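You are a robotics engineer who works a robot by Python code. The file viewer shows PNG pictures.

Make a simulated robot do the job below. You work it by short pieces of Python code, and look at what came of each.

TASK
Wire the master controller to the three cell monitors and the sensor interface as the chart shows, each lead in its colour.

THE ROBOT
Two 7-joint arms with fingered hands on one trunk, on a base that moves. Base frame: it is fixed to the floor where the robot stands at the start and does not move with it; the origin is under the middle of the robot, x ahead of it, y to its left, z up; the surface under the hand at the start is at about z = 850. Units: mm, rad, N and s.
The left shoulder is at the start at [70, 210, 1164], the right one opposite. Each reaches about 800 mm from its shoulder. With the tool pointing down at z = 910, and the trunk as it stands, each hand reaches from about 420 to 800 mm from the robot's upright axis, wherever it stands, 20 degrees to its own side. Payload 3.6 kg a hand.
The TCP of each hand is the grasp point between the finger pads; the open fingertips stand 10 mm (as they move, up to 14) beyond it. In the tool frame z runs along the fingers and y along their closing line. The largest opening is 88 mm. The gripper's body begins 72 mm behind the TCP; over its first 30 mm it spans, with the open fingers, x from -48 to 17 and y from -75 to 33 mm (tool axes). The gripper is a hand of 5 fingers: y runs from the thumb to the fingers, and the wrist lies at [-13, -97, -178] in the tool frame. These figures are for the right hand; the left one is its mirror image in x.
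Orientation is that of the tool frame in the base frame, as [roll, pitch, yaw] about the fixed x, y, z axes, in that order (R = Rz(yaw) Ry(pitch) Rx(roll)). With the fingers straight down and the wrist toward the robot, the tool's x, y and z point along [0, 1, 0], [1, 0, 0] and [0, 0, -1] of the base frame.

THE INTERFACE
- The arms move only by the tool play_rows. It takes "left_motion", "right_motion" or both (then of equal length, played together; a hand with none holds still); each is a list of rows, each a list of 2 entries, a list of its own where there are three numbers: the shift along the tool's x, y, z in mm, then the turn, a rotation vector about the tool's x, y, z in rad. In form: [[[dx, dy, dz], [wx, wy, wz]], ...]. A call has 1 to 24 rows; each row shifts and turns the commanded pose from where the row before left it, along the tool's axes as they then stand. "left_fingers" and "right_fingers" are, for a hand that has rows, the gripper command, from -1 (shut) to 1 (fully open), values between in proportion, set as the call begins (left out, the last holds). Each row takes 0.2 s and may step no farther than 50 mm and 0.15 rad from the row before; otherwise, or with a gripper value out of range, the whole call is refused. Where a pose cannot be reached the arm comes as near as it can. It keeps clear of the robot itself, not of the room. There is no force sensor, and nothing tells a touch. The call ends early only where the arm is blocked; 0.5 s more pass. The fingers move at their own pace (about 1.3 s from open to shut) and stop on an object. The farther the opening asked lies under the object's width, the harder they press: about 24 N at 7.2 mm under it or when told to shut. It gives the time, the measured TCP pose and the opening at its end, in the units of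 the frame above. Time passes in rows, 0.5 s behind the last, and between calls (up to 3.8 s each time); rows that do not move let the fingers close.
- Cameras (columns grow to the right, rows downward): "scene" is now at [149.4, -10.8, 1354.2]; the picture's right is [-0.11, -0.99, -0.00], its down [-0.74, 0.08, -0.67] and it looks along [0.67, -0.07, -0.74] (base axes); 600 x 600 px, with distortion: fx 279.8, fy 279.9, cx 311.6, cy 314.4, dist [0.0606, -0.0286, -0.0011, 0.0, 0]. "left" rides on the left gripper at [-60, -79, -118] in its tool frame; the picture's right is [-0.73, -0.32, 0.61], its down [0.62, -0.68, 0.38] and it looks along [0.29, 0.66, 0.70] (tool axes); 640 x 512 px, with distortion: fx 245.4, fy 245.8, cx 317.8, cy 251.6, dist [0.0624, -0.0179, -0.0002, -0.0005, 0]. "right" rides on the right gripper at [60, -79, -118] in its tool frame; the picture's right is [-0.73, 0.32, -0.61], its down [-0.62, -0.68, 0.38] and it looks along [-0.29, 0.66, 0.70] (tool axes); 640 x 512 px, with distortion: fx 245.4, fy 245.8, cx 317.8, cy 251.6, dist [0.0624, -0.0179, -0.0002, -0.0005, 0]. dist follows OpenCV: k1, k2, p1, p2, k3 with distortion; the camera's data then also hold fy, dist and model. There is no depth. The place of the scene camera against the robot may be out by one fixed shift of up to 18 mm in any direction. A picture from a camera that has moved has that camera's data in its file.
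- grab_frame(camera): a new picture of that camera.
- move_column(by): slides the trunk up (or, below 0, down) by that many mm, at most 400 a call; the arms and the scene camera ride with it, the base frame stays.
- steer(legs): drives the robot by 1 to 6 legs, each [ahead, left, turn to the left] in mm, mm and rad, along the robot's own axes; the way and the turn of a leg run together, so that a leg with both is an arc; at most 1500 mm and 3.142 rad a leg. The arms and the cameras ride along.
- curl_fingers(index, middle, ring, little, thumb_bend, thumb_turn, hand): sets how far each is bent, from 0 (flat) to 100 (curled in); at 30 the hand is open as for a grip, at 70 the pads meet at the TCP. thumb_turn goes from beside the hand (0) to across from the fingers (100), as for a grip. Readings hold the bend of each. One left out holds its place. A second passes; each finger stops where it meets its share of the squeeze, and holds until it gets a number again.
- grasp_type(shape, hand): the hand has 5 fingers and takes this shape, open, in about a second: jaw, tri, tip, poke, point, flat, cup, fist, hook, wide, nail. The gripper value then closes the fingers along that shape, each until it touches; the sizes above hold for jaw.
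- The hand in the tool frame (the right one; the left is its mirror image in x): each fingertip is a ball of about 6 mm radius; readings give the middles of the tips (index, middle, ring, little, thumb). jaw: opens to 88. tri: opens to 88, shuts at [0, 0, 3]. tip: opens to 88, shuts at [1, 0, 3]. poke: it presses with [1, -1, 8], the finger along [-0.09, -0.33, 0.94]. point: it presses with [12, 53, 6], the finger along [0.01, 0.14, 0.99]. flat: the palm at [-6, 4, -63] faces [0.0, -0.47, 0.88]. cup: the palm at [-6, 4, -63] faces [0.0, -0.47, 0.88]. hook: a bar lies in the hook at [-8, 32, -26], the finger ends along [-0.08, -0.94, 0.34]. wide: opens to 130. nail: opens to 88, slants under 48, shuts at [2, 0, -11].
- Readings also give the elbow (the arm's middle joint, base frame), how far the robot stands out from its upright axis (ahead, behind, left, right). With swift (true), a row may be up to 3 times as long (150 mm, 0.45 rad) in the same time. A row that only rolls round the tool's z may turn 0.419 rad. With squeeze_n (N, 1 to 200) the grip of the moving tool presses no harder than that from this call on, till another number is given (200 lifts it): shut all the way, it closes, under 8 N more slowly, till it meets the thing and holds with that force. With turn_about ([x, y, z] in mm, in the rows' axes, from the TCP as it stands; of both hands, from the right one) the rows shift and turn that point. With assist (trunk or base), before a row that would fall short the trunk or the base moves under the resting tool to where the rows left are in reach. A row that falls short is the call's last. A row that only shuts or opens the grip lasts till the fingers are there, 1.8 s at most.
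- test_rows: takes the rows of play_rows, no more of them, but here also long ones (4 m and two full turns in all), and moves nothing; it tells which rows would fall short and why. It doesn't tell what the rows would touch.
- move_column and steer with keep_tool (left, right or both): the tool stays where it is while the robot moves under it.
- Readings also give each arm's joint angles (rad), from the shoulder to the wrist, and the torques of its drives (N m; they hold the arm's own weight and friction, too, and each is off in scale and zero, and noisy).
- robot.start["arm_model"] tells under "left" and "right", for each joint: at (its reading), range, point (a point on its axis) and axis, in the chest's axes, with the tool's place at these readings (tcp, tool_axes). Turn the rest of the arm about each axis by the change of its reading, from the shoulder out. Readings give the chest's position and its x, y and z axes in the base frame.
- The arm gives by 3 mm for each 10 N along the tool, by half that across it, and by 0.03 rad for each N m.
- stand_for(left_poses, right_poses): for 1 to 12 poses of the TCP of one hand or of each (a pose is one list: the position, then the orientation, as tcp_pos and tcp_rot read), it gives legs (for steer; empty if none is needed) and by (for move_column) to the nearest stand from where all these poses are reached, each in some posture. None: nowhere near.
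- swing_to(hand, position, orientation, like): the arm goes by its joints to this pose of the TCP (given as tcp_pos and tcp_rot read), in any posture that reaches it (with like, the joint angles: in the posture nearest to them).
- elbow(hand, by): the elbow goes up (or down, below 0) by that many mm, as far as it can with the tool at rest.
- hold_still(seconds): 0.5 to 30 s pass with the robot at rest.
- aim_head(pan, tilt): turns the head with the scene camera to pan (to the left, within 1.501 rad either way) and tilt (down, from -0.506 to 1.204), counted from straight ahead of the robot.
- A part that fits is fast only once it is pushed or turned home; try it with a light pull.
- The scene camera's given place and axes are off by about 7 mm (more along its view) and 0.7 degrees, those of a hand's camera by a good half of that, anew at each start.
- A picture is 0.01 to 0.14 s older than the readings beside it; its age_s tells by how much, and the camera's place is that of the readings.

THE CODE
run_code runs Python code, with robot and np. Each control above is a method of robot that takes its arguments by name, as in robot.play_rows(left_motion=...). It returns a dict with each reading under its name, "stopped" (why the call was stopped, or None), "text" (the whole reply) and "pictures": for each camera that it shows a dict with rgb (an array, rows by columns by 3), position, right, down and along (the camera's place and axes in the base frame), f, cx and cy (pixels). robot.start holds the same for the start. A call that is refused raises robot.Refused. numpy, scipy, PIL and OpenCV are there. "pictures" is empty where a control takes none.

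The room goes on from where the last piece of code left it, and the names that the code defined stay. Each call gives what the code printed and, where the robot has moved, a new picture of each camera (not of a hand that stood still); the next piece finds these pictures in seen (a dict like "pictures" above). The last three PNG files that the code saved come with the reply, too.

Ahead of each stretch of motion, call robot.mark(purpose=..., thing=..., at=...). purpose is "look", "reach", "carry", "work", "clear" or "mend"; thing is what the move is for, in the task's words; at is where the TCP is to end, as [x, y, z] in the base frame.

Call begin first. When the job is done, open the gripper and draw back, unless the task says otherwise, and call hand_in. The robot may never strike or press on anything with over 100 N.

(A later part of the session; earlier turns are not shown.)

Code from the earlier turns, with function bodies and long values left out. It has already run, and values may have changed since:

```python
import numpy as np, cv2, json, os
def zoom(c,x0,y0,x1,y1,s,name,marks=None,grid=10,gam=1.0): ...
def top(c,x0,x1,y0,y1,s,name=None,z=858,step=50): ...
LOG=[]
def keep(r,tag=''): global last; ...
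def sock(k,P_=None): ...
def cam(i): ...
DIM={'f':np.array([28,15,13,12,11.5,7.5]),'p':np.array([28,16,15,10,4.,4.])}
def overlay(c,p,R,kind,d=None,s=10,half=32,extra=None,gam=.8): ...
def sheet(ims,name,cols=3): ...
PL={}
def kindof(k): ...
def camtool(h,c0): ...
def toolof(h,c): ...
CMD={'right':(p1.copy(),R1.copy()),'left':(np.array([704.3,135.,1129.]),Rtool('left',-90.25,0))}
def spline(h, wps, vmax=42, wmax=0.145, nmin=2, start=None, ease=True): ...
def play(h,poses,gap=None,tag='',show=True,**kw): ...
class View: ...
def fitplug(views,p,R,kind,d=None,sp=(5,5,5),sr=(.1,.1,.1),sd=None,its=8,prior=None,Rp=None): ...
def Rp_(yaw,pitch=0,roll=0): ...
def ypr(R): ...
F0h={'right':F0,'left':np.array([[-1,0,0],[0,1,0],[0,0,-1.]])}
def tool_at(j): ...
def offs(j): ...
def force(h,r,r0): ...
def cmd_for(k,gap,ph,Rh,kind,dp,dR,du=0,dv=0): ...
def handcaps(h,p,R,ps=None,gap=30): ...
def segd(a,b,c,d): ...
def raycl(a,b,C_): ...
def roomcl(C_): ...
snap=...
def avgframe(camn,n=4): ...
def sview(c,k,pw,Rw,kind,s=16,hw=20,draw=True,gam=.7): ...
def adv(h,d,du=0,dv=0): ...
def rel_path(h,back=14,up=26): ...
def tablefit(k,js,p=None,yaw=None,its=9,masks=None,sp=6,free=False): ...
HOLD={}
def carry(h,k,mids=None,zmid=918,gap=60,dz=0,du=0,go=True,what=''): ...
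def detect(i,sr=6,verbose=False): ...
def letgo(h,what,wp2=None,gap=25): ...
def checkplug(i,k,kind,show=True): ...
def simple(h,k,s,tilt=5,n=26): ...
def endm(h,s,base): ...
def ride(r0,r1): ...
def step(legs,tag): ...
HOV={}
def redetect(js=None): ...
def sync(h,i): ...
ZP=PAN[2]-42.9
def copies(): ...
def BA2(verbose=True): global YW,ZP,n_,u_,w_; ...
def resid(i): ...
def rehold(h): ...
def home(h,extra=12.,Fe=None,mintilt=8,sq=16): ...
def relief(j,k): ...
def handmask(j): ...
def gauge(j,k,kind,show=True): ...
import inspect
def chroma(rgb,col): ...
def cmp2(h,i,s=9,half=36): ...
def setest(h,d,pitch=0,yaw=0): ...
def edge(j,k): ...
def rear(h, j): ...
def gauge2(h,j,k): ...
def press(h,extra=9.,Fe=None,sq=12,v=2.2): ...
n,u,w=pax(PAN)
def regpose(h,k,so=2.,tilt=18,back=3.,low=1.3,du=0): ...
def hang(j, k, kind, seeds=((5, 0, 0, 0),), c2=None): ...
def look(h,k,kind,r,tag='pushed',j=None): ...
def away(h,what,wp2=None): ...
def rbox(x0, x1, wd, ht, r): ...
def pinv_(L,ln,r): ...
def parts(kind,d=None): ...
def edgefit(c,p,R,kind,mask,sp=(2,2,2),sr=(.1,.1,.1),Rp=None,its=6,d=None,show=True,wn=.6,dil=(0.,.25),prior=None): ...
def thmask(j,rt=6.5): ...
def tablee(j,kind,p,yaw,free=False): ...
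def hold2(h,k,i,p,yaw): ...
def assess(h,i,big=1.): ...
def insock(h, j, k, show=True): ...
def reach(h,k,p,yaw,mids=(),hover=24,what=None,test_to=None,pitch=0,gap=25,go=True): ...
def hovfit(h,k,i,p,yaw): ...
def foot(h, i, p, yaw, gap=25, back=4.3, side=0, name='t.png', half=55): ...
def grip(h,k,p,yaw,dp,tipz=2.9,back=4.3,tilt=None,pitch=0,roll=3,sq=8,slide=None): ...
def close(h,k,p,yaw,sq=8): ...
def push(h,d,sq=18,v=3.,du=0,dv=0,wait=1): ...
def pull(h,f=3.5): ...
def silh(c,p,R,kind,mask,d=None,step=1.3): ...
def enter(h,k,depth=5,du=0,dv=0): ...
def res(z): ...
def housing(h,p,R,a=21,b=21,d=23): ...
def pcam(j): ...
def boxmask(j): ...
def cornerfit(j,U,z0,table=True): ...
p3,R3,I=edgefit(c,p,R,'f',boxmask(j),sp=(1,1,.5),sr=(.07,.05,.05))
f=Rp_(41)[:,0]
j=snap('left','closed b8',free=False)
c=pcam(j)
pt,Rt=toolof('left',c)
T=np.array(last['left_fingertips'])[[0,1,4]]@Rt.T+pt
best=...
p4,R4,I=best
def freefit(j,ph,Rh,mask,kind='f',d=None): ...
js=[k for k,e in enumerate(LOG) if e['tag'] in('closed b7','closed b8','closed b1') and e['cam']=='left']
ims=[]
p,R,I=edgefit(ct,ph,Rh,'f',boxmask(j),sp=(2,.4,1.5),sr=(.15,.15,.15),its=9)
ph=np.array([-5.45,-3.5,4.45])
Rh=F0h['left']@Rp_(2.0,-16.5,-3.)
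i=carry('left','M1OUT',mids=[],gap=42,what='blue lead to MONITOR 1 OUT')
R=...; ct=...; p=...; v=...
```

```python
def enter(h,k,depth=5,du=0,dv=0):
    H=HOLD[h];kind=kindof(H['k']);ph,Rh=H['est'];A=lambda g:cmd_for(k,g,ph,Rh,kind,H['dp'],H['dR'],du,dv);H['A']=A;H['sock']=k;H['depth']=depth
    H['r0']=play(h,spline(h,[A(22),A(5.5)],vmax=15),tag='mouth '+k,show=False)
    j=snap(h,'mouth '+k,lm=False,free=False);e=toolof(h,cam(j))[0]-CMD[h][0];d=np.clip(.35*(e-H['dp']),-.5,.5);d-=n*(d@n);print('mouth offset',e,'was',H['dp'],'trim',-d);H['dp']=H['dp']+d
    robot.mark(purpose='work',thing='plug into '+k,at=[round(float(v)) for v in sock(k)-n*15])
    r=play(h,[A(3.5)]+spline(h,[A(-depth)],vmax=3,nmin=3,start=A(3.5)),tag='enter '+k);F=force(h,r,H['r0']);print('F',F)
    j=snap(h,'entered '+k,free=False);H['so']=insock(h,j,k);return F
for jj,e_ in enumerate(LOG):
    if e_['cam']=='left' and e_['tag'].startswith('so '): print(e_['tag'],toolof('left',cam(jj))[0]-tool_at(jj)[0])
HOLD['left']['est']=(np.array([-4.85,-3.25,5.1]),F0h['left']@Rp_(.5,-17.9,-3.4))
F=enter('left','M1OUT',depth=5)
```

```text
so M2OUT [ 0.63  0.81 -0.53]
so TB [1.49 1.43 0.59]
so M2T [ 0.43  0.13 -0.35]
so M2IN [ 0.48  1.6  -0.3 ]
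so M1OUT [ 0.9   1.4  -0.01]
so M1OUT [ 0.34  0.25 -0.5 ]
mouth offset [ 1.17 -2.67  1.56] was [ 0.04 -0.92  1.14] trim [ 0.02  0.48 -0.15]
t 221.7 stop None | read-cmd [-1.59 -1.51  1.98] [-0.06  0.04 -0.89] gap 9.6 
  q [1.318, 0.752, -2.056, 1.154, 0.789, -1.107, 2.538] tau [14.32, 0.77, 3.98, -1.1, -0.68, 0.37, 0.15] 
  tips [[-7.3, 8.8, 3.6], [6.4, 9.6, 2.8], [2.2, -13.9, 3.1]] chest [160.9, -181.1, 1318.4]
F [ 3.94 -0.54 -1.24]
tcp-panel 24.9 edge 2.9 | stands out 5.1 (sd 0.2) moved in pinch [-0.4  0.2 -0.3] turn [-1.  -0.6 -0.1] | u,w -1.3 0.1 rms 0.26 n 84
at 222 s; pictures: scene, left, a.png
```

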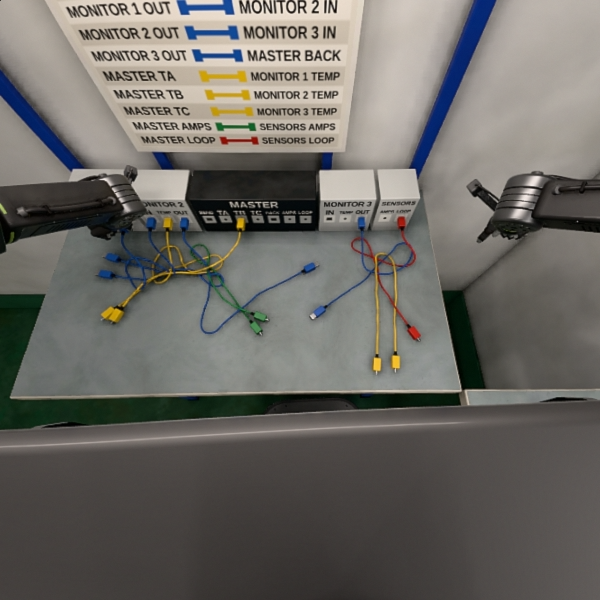

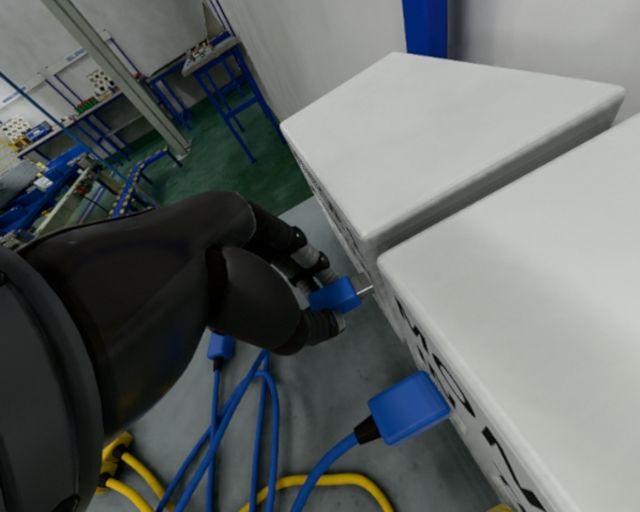

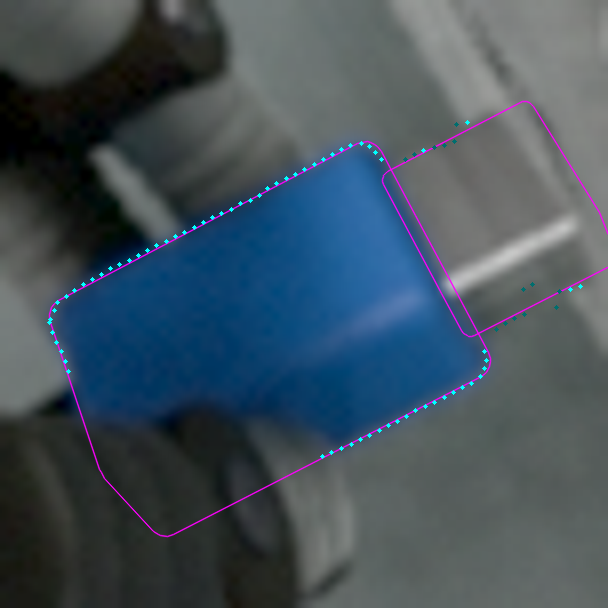

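```python
F,j=push('left',16.)
F,j,a=look('left','M1OUT','f',last,j=j)
s=snap('scene','M1OUT pressed');print('relief',[(k,relief(s,k)) for k in ('M1OUT','M2IN','M2T','M2OUT')])
```

```text
t 223.7 stop None | read-cmd [-4.08 -1.04  2.48] [-0.05  0.21 -0.94] gap 8.2 
  q [1.302, 0.703, -2.037, 1.059, 0.82, -1.084, 2.485] tau [18.58, -0.59, 5.38, -1.63, -1.7, 1.7, 0.4] 
  tips [[-5.2, 8.8, 2.9], [9.4, 9.3, 2.9], [3.1, -13.9, 2.3]] chest [157.7, -181.6, 1318.4]
F [14.16  0.04 -2.17] tcp-panel 16.7, would stand out -3.4 without slip; tips flexed 2.6
F [14.16  0.04 -2.17]
125 pushed M1OUT edge shift -1.3 (81) tcp-panel 16.7 stands out -1.08 sd 0.28 err 4.1
tcp n,u,w -16.7 -4.0 4.0
relief [('M1OUT', 32.23), ('M2IN', 31.4), ('M2T', 31.94), ('M2OUT', 31.81)]
at 224 s; pictures: scene, left, a.png
```

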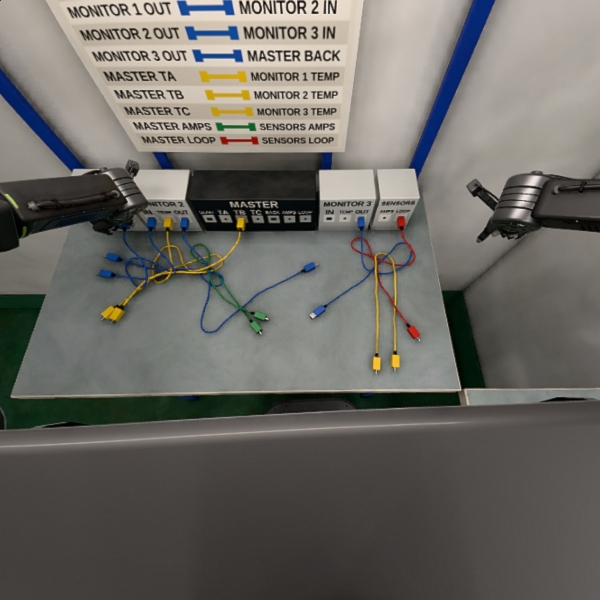

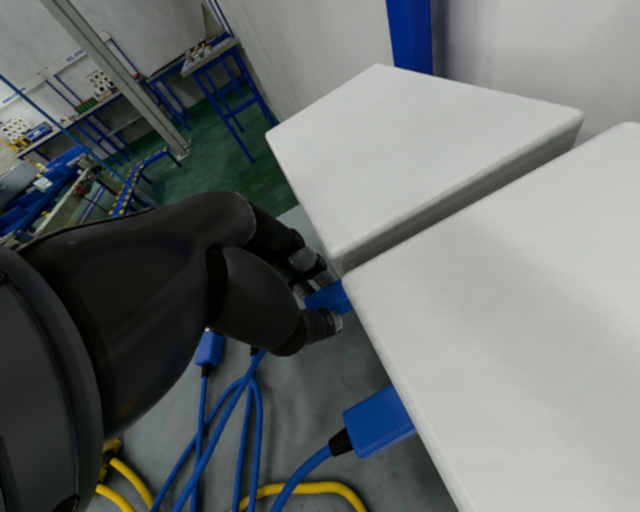

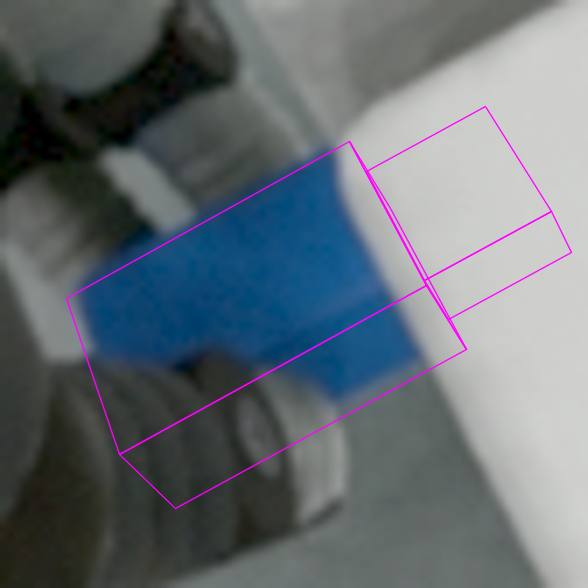

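```python
F=pull('left')
if F[0]<-1.5:
    i=letgo('left','blue lead at MONITOR 1 OUT',gap=24)
    a=checkplug(i,'M1OUT','f');b=checkplug(i,'M2IN','f')
    s=snap('scene','before y2');top(pcam(s),480,780,120,380,4,'t.png');sheet([a,b,top(pcam(i),490,620,200,330,4,None,step=20)],'a.png')
```

```text
t 225.0 stop None | read-cmd [ 1.82 -2.05  1.58] [ 0.09 -0.14 -0.95] gap 8.0 
  q [1.323, 0.723, -2.072, 1.108, 0.813, -1.086, 2.525] tau [13.12, 3.09, 2.25, -0.38, -0.06, -0.39, 0.1] 
  tips [[-5.9, 8.8, 3.3], [9.4, 9.3, 2.9], [1.2, -14.3, 1.9]] chest [163.0, -180.8, 1318.0]
pull F [-1.96 -0.45 -0.32]
M1OUT stands out 0.25 mm side [-0.25 -0.17 -0.2 ] ypr [0.6  0.42 4.12] err 5.0 sd 0.10
M2IN stands out -0.16 mm side [ 0.16 -0.43 -0.23] ypr [1.86 0.67 1.59] err 5.3 sd 0.08
at 228 s; pictures: scene, left, t.png, a.png
```

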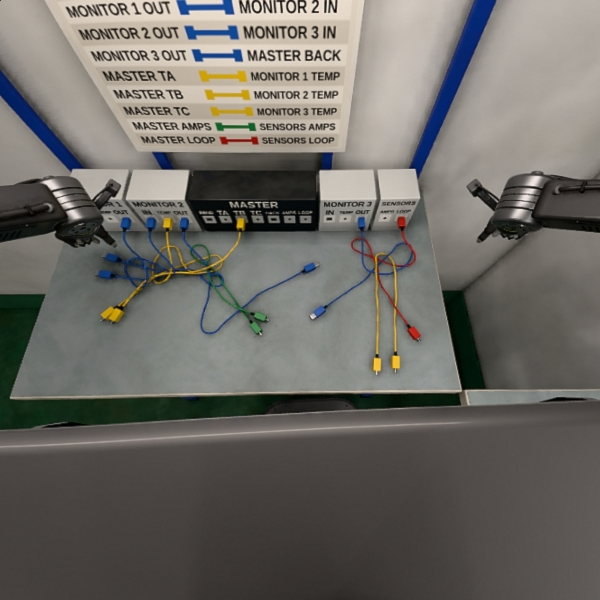

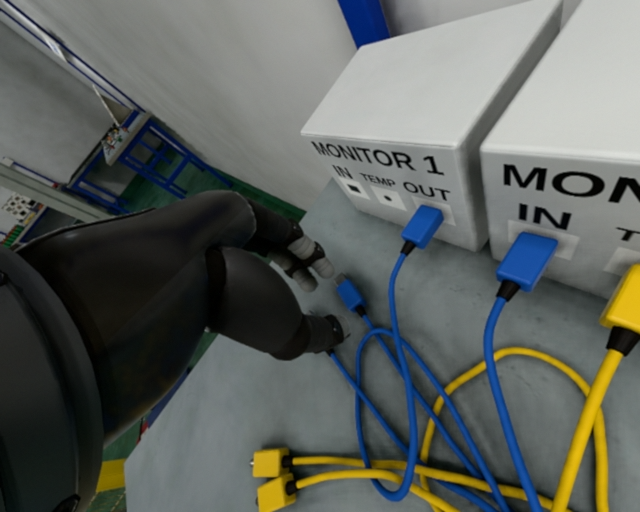

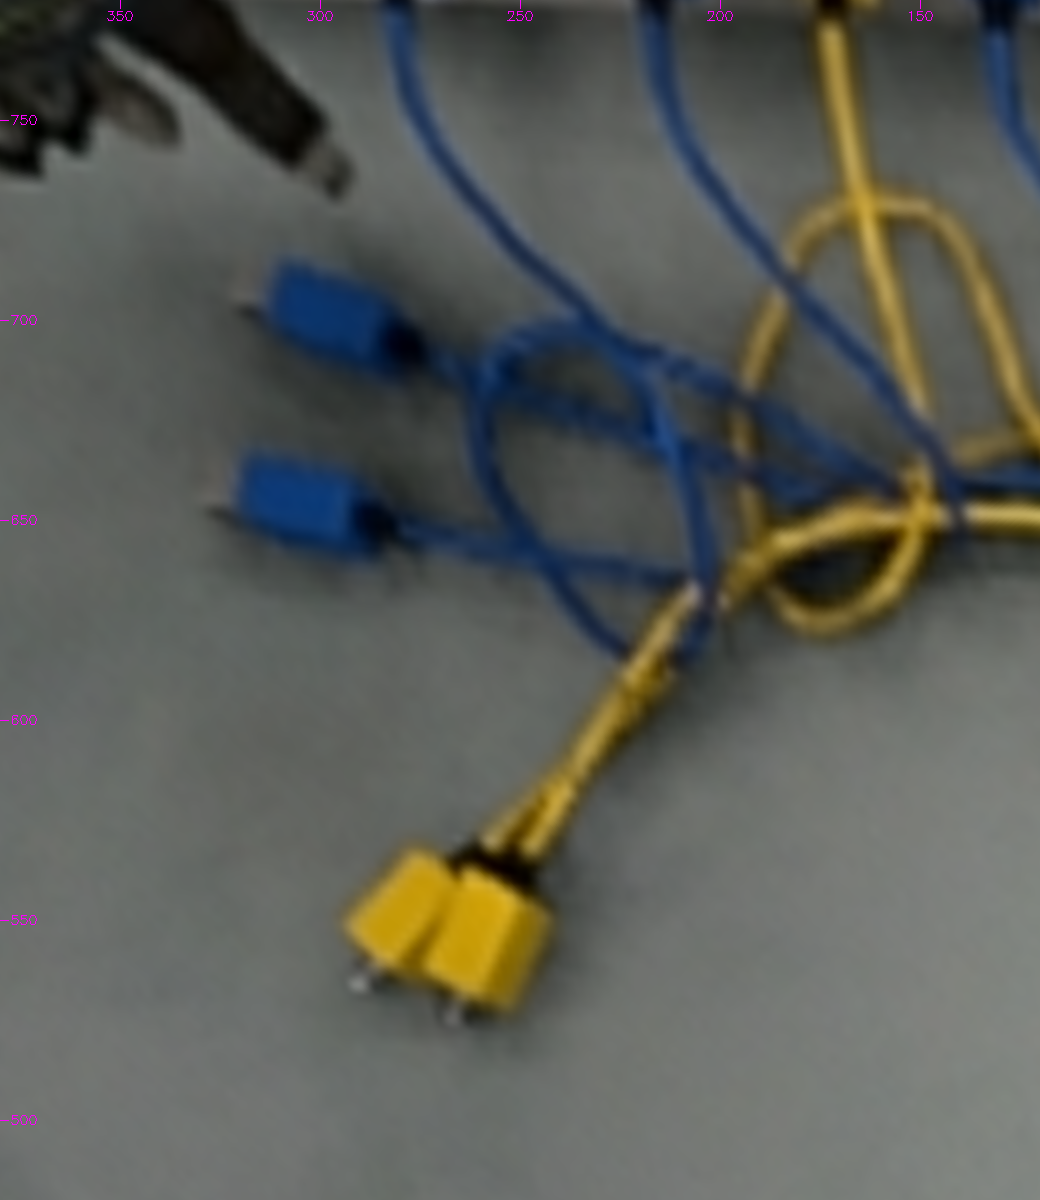

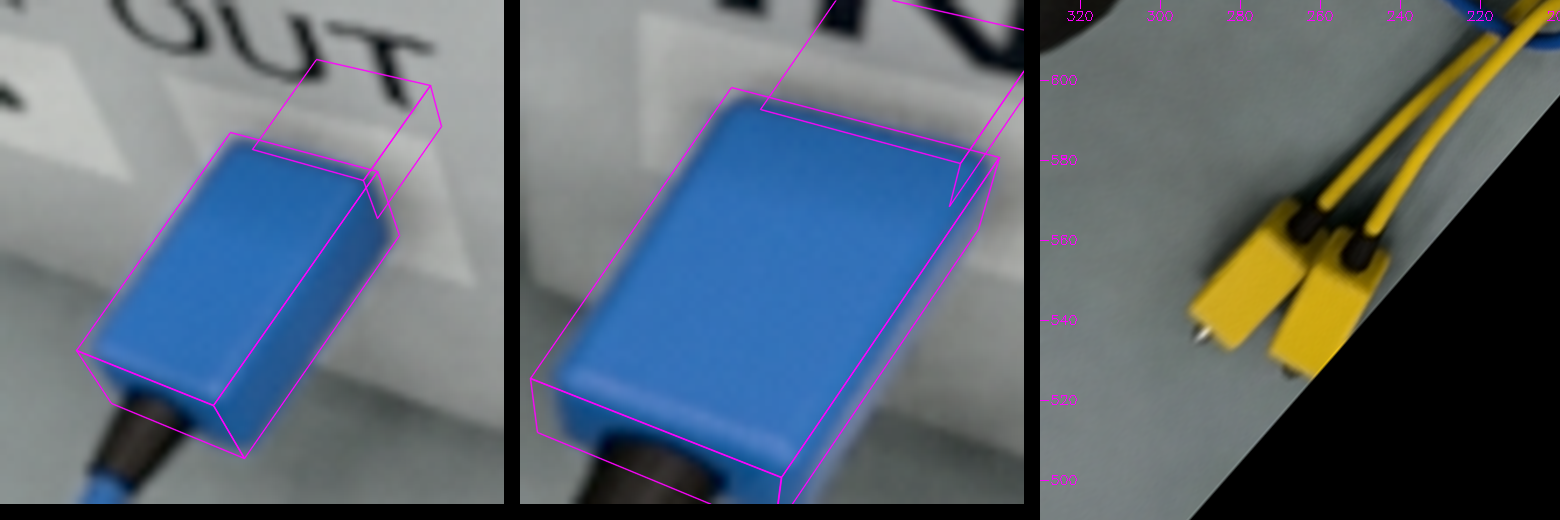

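```python
print([(k,e['cam'][0],e['tag']) for k,e in enumerate(LOG) if e['cam']!='scene'])
top(pcam(66),520,760,-10,250,6,'t.png',z=856,step=20)
```

```text
[(1, 'r', 'start'), (2, 'l', 'start'), (4, 'r', 'head'), (5, 'l', 'head'), (7, 'r', 'stand1'), (8, 'l', 'stand1'), (10, 'r', 'pre b6'), (11, 'l', 'pre b6'), (12, 'r', 'above b6'), (13, 'r', 'down b6'), (14, 'r', 'closed b6'), (15, 'r', 'so M3OUT'), (17, 'l', 'set down'), (18, 'r', 'setdown'), (19, 'r', 'opened'), (20, 'l', 'b6 down'), (21, 'r', 'hover b6 again'), (22, 'r', 'closed b6'), (23, 'r', 'so M3OUT'), (24, 'r', 'mouth'), (25, 'r', 'in4'), (26, 'l', 'observe'), (27, 'l', 'in11'), (28, 'r', 'in11'), (29, 'l', 'in19'), (30, 'r', 'in19'), (31, 'l', 'in21'), (32, 'l', 'pull'), (34, 'r', 'hover r1'), (35, 'r', 'closed r1'), (36, 'r', 'so SLOOP'), (38, 'r', 'enter'), (40, 'r', 'clear SLOOP'), (42, 'r', 'regrip'), (44, 'r', 'repress'), (46, 'r', 'repress2'), (48, 'r', 'pull2'), (50, 'r', 'pull3'), (52, 'r', 'clear SLOOP'), (53, 'l', 'hover b1'), (54, 'l', 'closed b1'), (55, 'l', 'so M2OUT'), (56, 'l', 'enter'), (57, 'l', 'clear M2OUT'), (59, 'l', 'regrip'), (60, 'l', 'regrip close'), (61, 'l', 'repress'), (62, 'l', 'repress'), (63, 'l', 'repress'), (64, 'l', 'pull'), (66, 'l', 'clear M2OUT'), (67, 'l', 'hover y3'), (68, 'l', 'closed y3'), (69, 'l', 'so TB'), (70, 'l', 'entered TB'), (71, 'l', 'pressed TB'), (73, 'l', 'pulled TB'), (75, 'l', 'pulled TB'), (77, 'l', 'regrip TB'), (79, 'l', 'regripped TB'), (80, 'l', 'pushed TB'), (81, 'l', 'pushed TB'), (82, 'l', 'pushed TB'), (83, 'l', 'pulled TB'), (84, 'l', 'open TB'), (85, 'l', 'clear TB'), (87, 'l', 'hover y4'), (88, 'l', 'closed y4'), (89, 'l', 'so M2T'), (90, 'l', 'entered M2T'), (91, 'l', 'pushed M2T'), (92, 'l', 'pushed M2T'), (94, 'l', 'pulled M2T'), (97, 'l',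 'clear M2T'), (99, 'l', 'hover b7'), (100, 'l', 'down b7'), (101, 'l', 'closed b7'), (102, 'l', 'so M2IN'), (103, 'l', 'entered M2IN'), (104, 'l', 'pushed M2IN'), (107, 'l', 'clear M2IN'), (109, 'l', 'hover b8'), (110, 'l', 'closed b8'), (111, 'l', 'so M1OUT'), (112, 'l', 'mouth M1OUT'), (113, 'l', 'entered M1OUT'), (115, 'l', 'back M1OUT'), (116, 'l', 'eased b8'), (118, 'l', 'shifted b8'), (119, 'l', 'closed b8'), (120, 'l', 'turned b8'), (121, 'l', 'closed b8'), (122, 'l', 'so M1OUT'), (123, 'l', 'mouth M1OUT'), (124, 'l', 'entered M1OUT'), (125, 'l', 'pushed M1OUT'), (127, 'l', 'clear M1OUT')]
at 228 s; pictures: t.png
```

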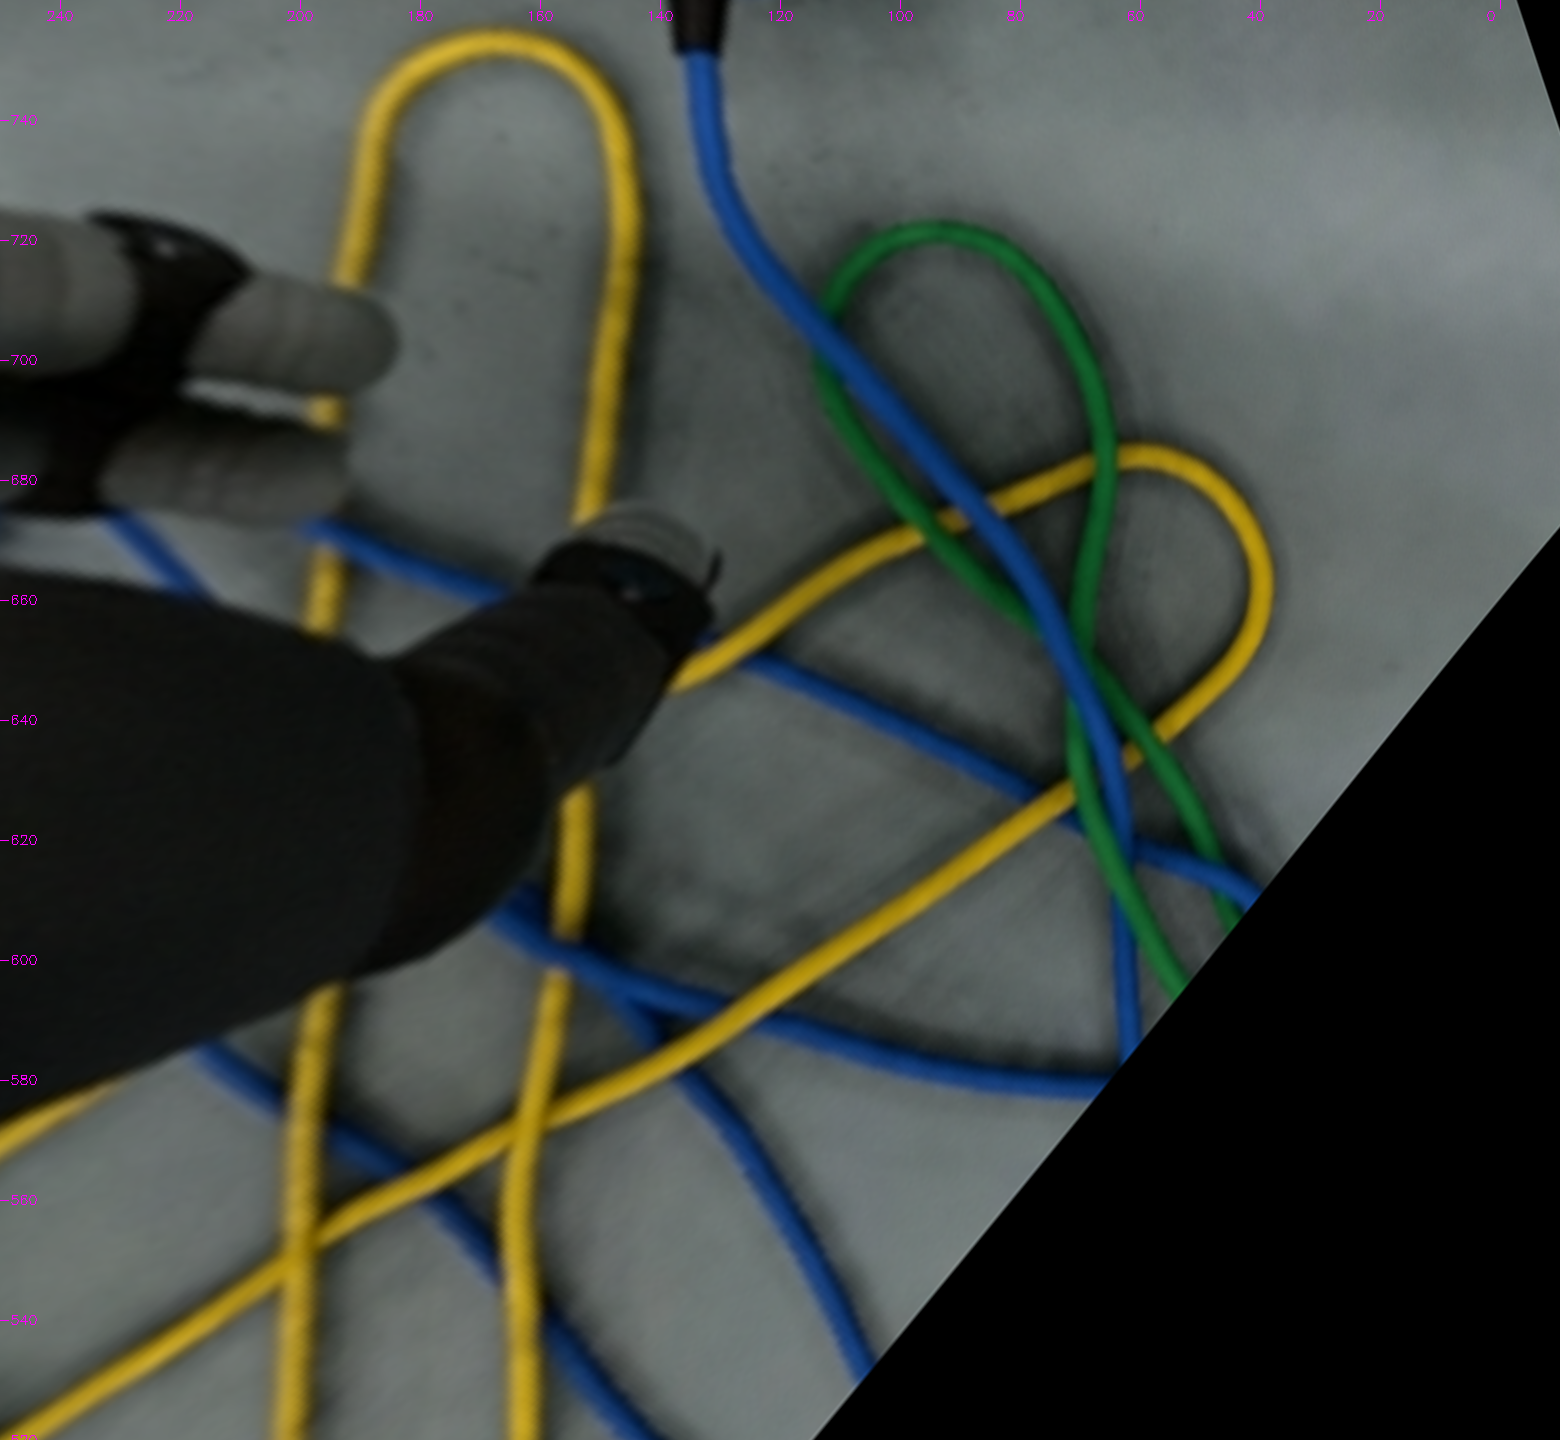

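```python
top(pcam(107),560,760,60,300,6,'t.png',z=858,step=20)
top(pcam(85),500,720,-70,130,7,'a.png',z=856,step=20)
top(pcam(55),520,760,-10,300,5,'b.png',z=856,step=20)
```

```text
at 228 s; pictures: t.png, a.png, b.png
```

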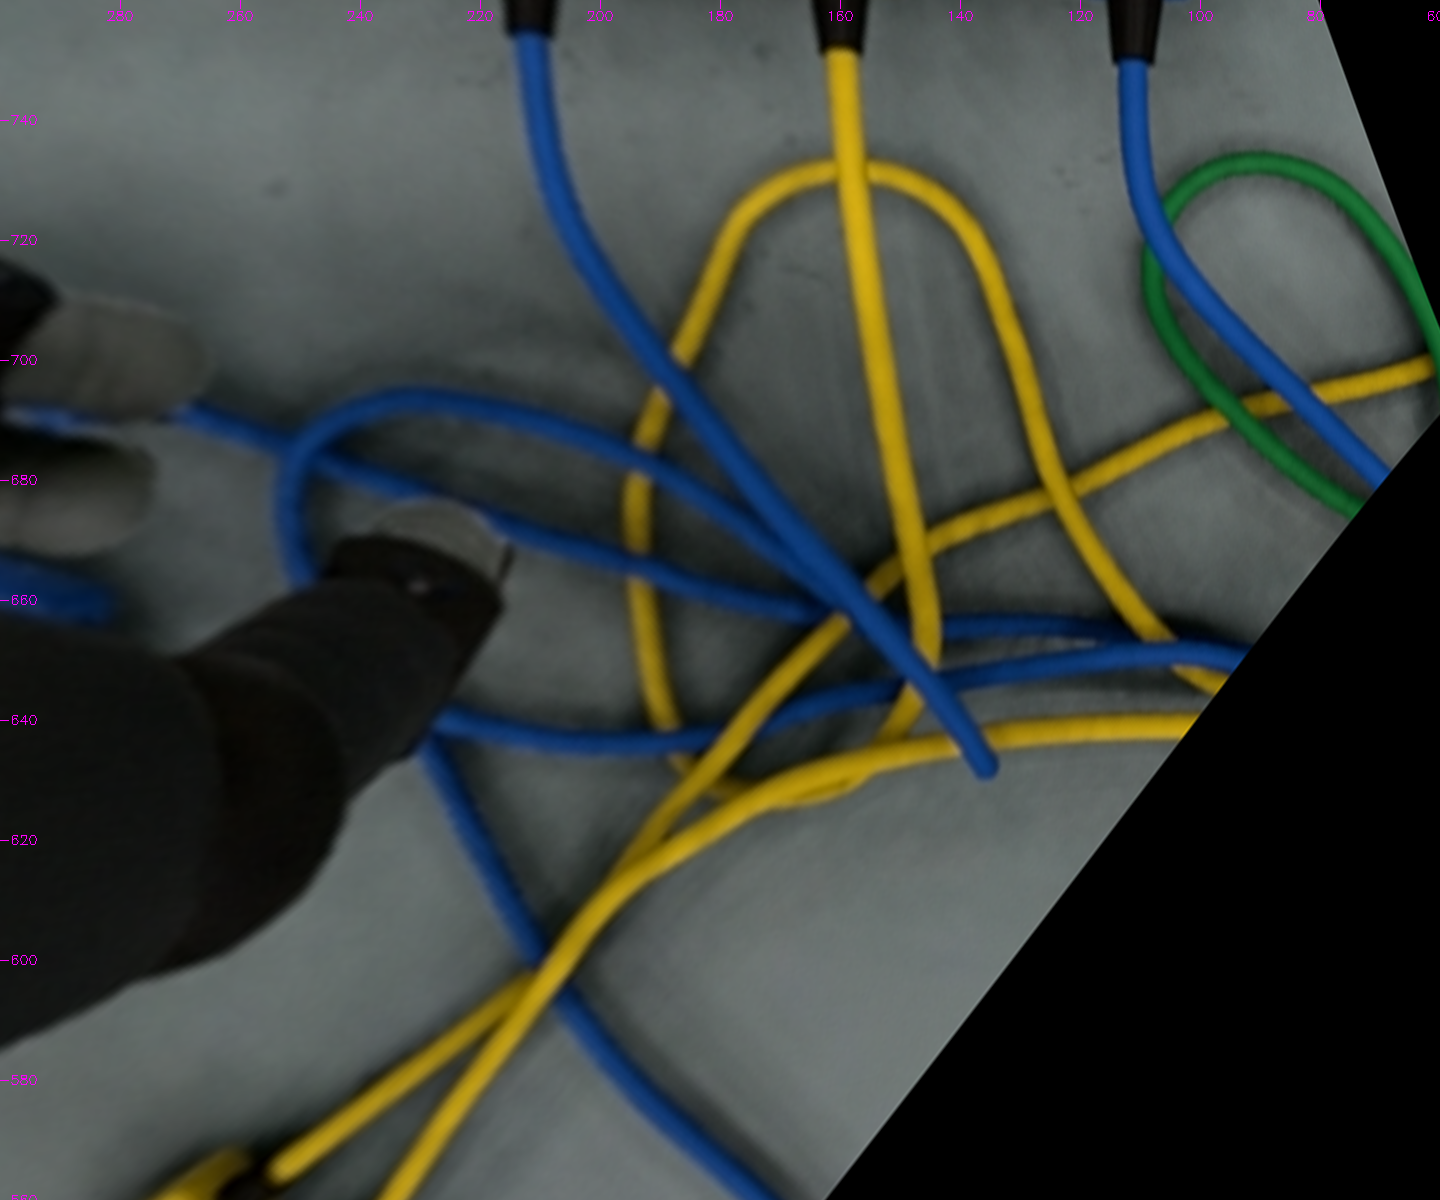

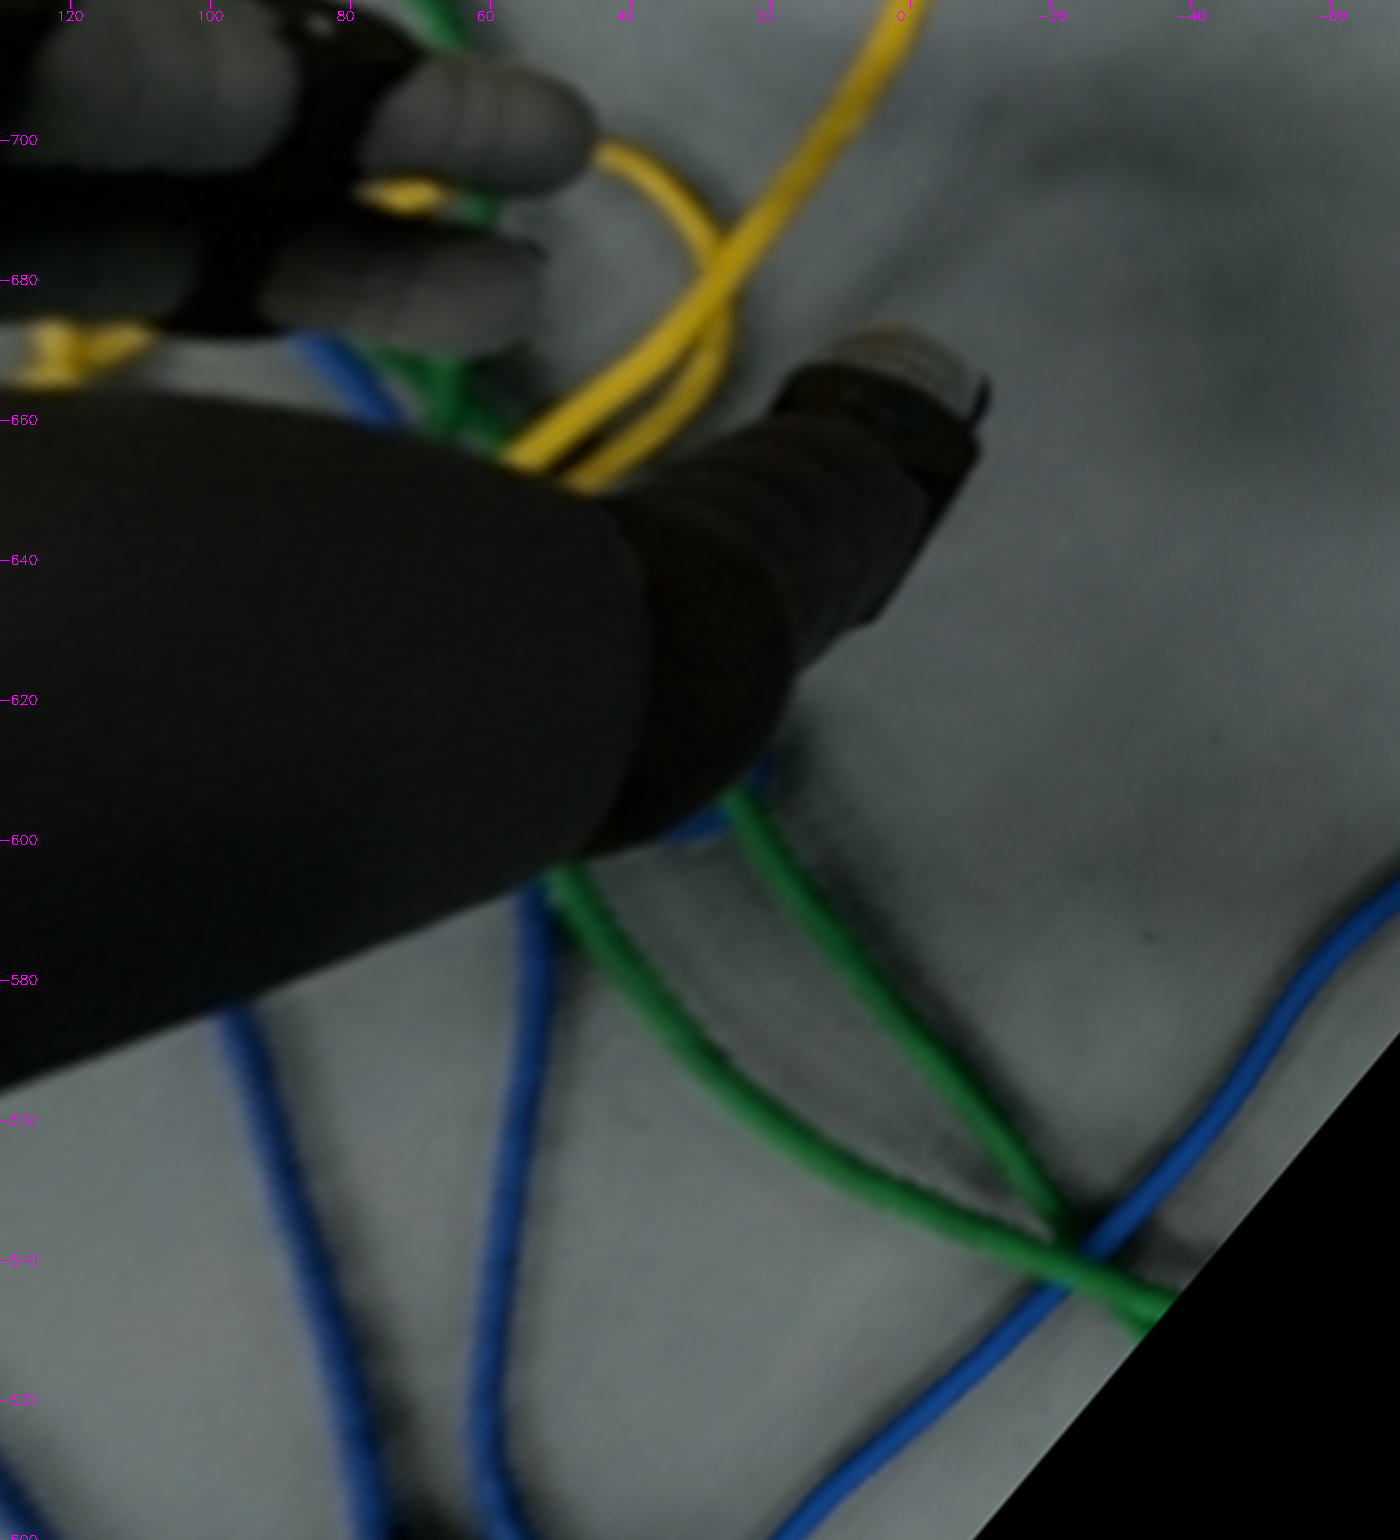

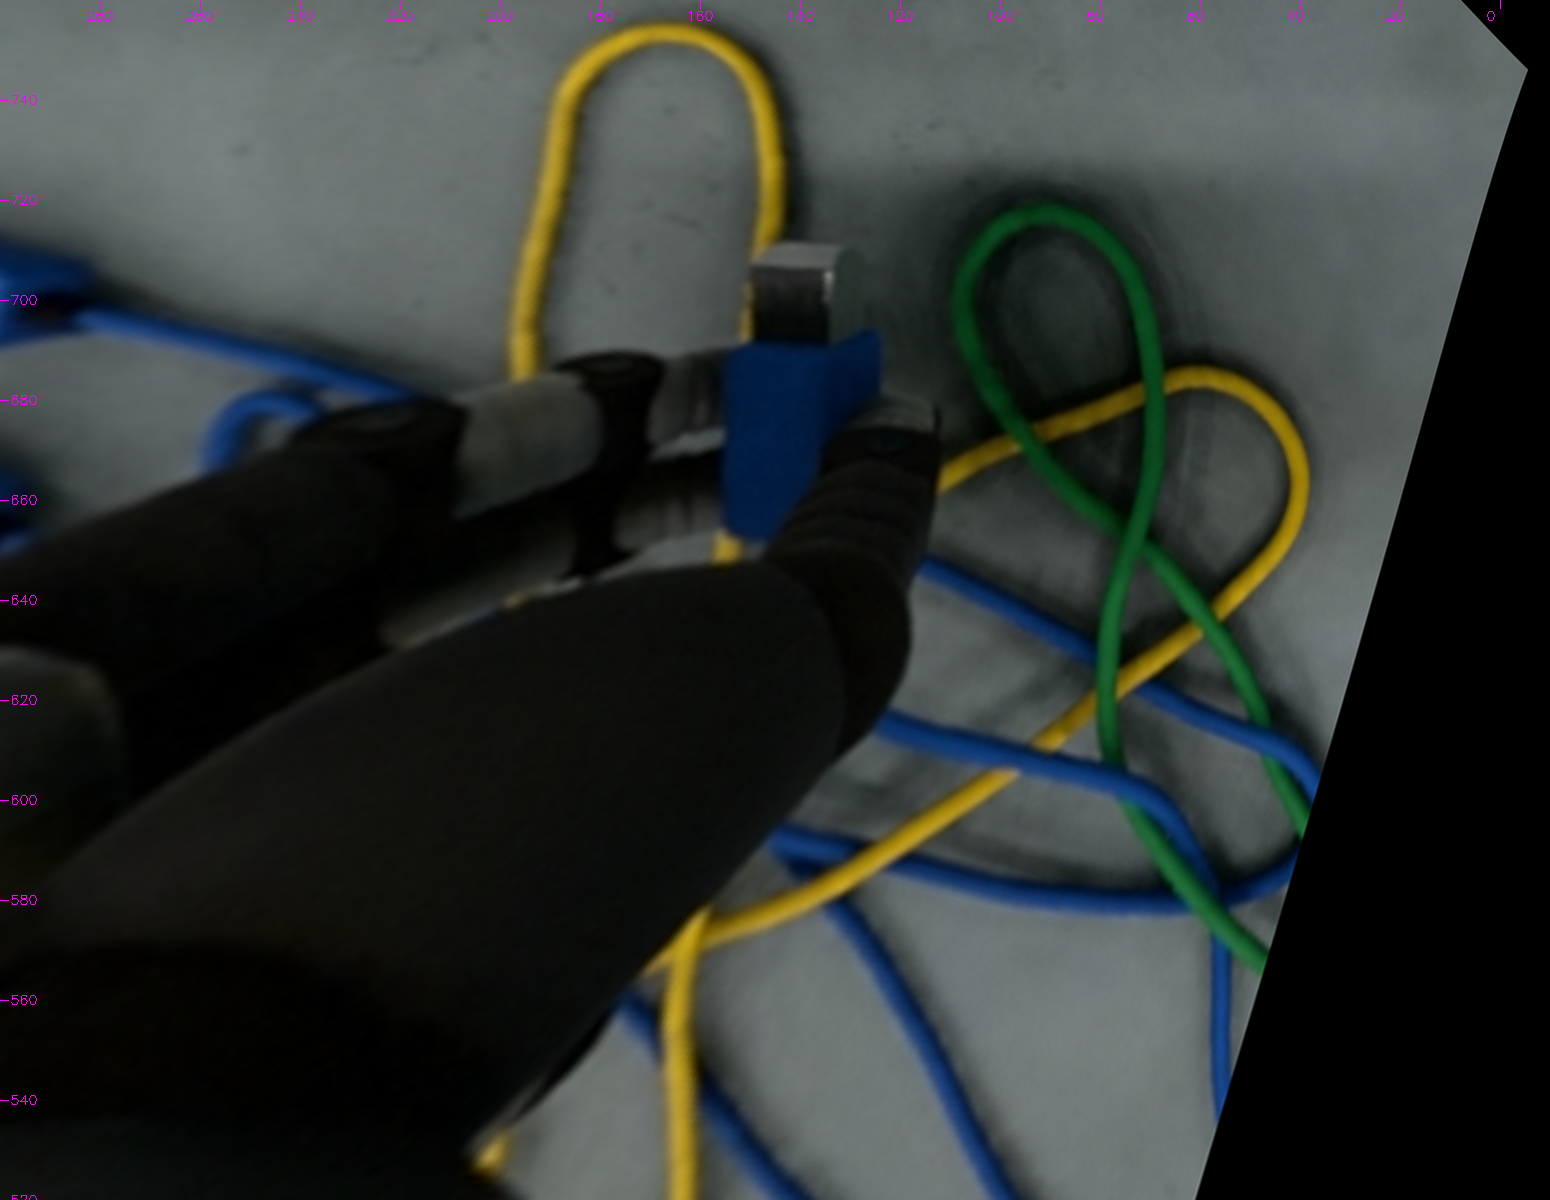

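```python
for k,p_,yw in(('y1',(551,274),138),('y2',(543,257),152)):
    pw,Rw,V=tablefit(k,(s,127),p=np.r_[p_,ZP],yaw=yw,sp=3);print(k,pw,ypr(Rw),[v.err for v in V]);PL[k]=(pw,Rw)
    if k=='y1': ims=[]
    ims+=[overlay(v.c,pw,Rw,'p',s=9,half=26,gam=.7) for v in V]
sheet(ims,'a.png',4)
reach('left','y2',PL['y2'][0],ypr(PL['y2'][1])[0],mids=[(600,270,945,.6)],test_to='TA',go=False)
```

```text
y1 [551.31 275.85 856.75] [137.01  -0.     0.  ] [10.121308670930052, 6.0550207739793995]
y2 [543.18 257.94 856.75] [152.58  -0.     0.  ] [10.034030646043593, 7.393259388917252]
rows 23 yaw -207
in reach
at 228 s; pictures: scene, a.png
```

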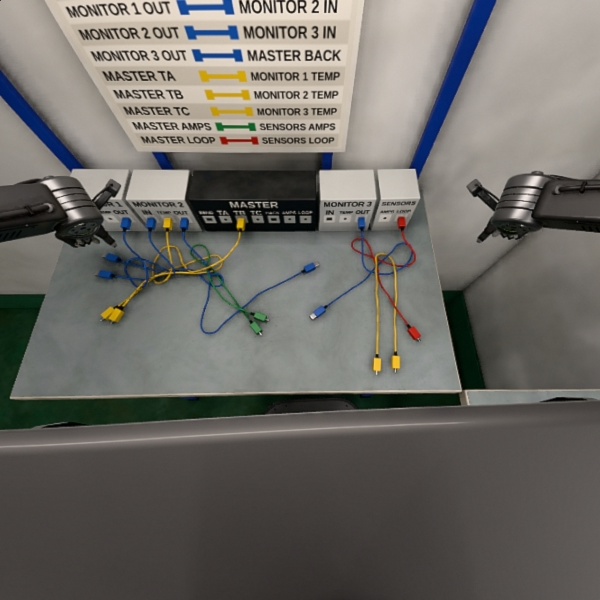

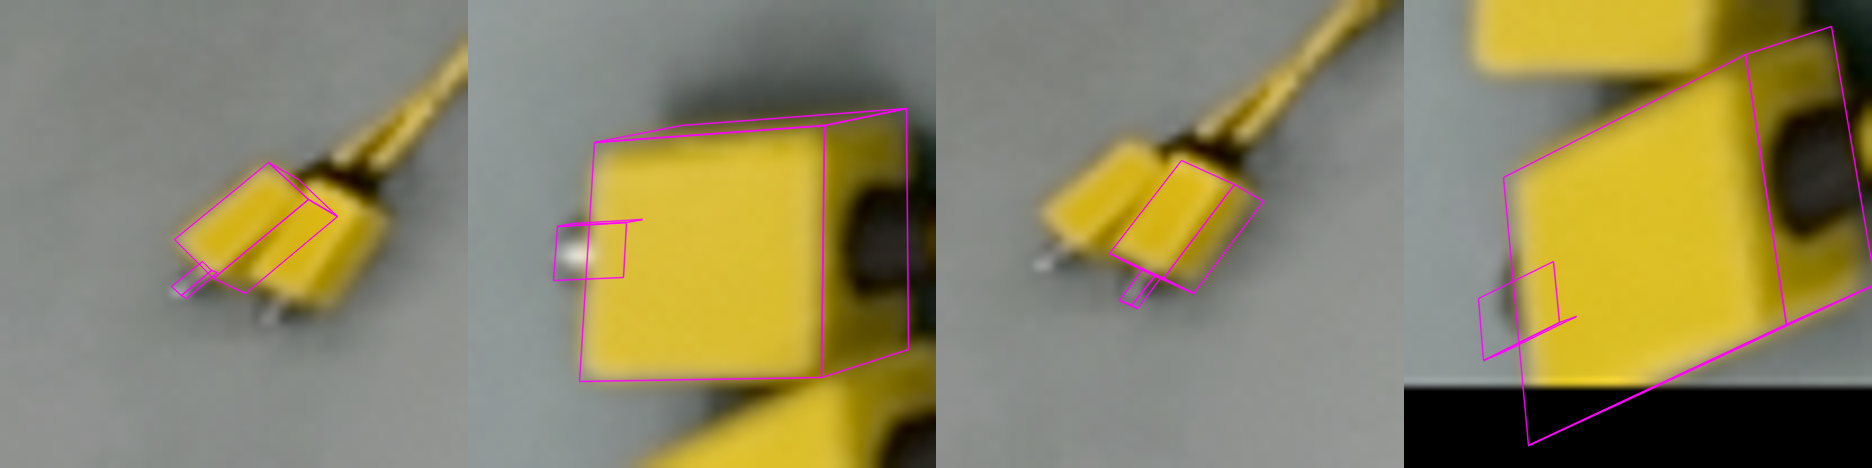

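```python
src=inspect.getsource(reach).replace('gap=25,go=True):','gap=25,go=True,ahead=0):').replace('back=3.5,','back=3.5-ahead,');exec(src)
reach_src=src
i=reach('left','y2',PL['y2'][0],152.6,mids=[(590,275,942,.62)],what='yellow lead (MASTER TA end)',test_to='TA',gap=22,ahead=20)
p1,R1,I=tablee(i,'p',PL['y1'][0],137);print('y1',p1,ypr(R1),I['rms'])
foot('left',i,HOV['left']['p'],HOV['left']['yaw'],22)
```

```text
rows 23 yaw -207
t 233.0 stop None | read-cmd [-0.38  1.24  2.18] [ 0.17 -0.23 -0.71] gap 21.1 
  q [1.169, 1.101, -1.913, 1.061, 2.258, -1.365, -2.318] tau [9.16, 4.34, 2.26, -0.39, 0.3, -0.56, 0.03] 
  tips [[-8.6, 16.6, 3.6], [7.5, 17.4, 2.7], [-0.3, -17.8, 2.9]] chest [162.2, -180.5, 1318.4]
first [544.08 257.86 856.75] [151.07  -0.     0.  ]
plug [544.25 257.   856.75] [146.55  -0.    -0.  ] rms 0.34 dil 0.22 arm offset [0.35 1.01 1.92] (np.float64(0.1), 1)
y1 [550.2  276.92 856.75] [136.37   0.     0.  ] 0.2706559452274609
at 233 s; pictures: scene, left, a.png, t.png
```

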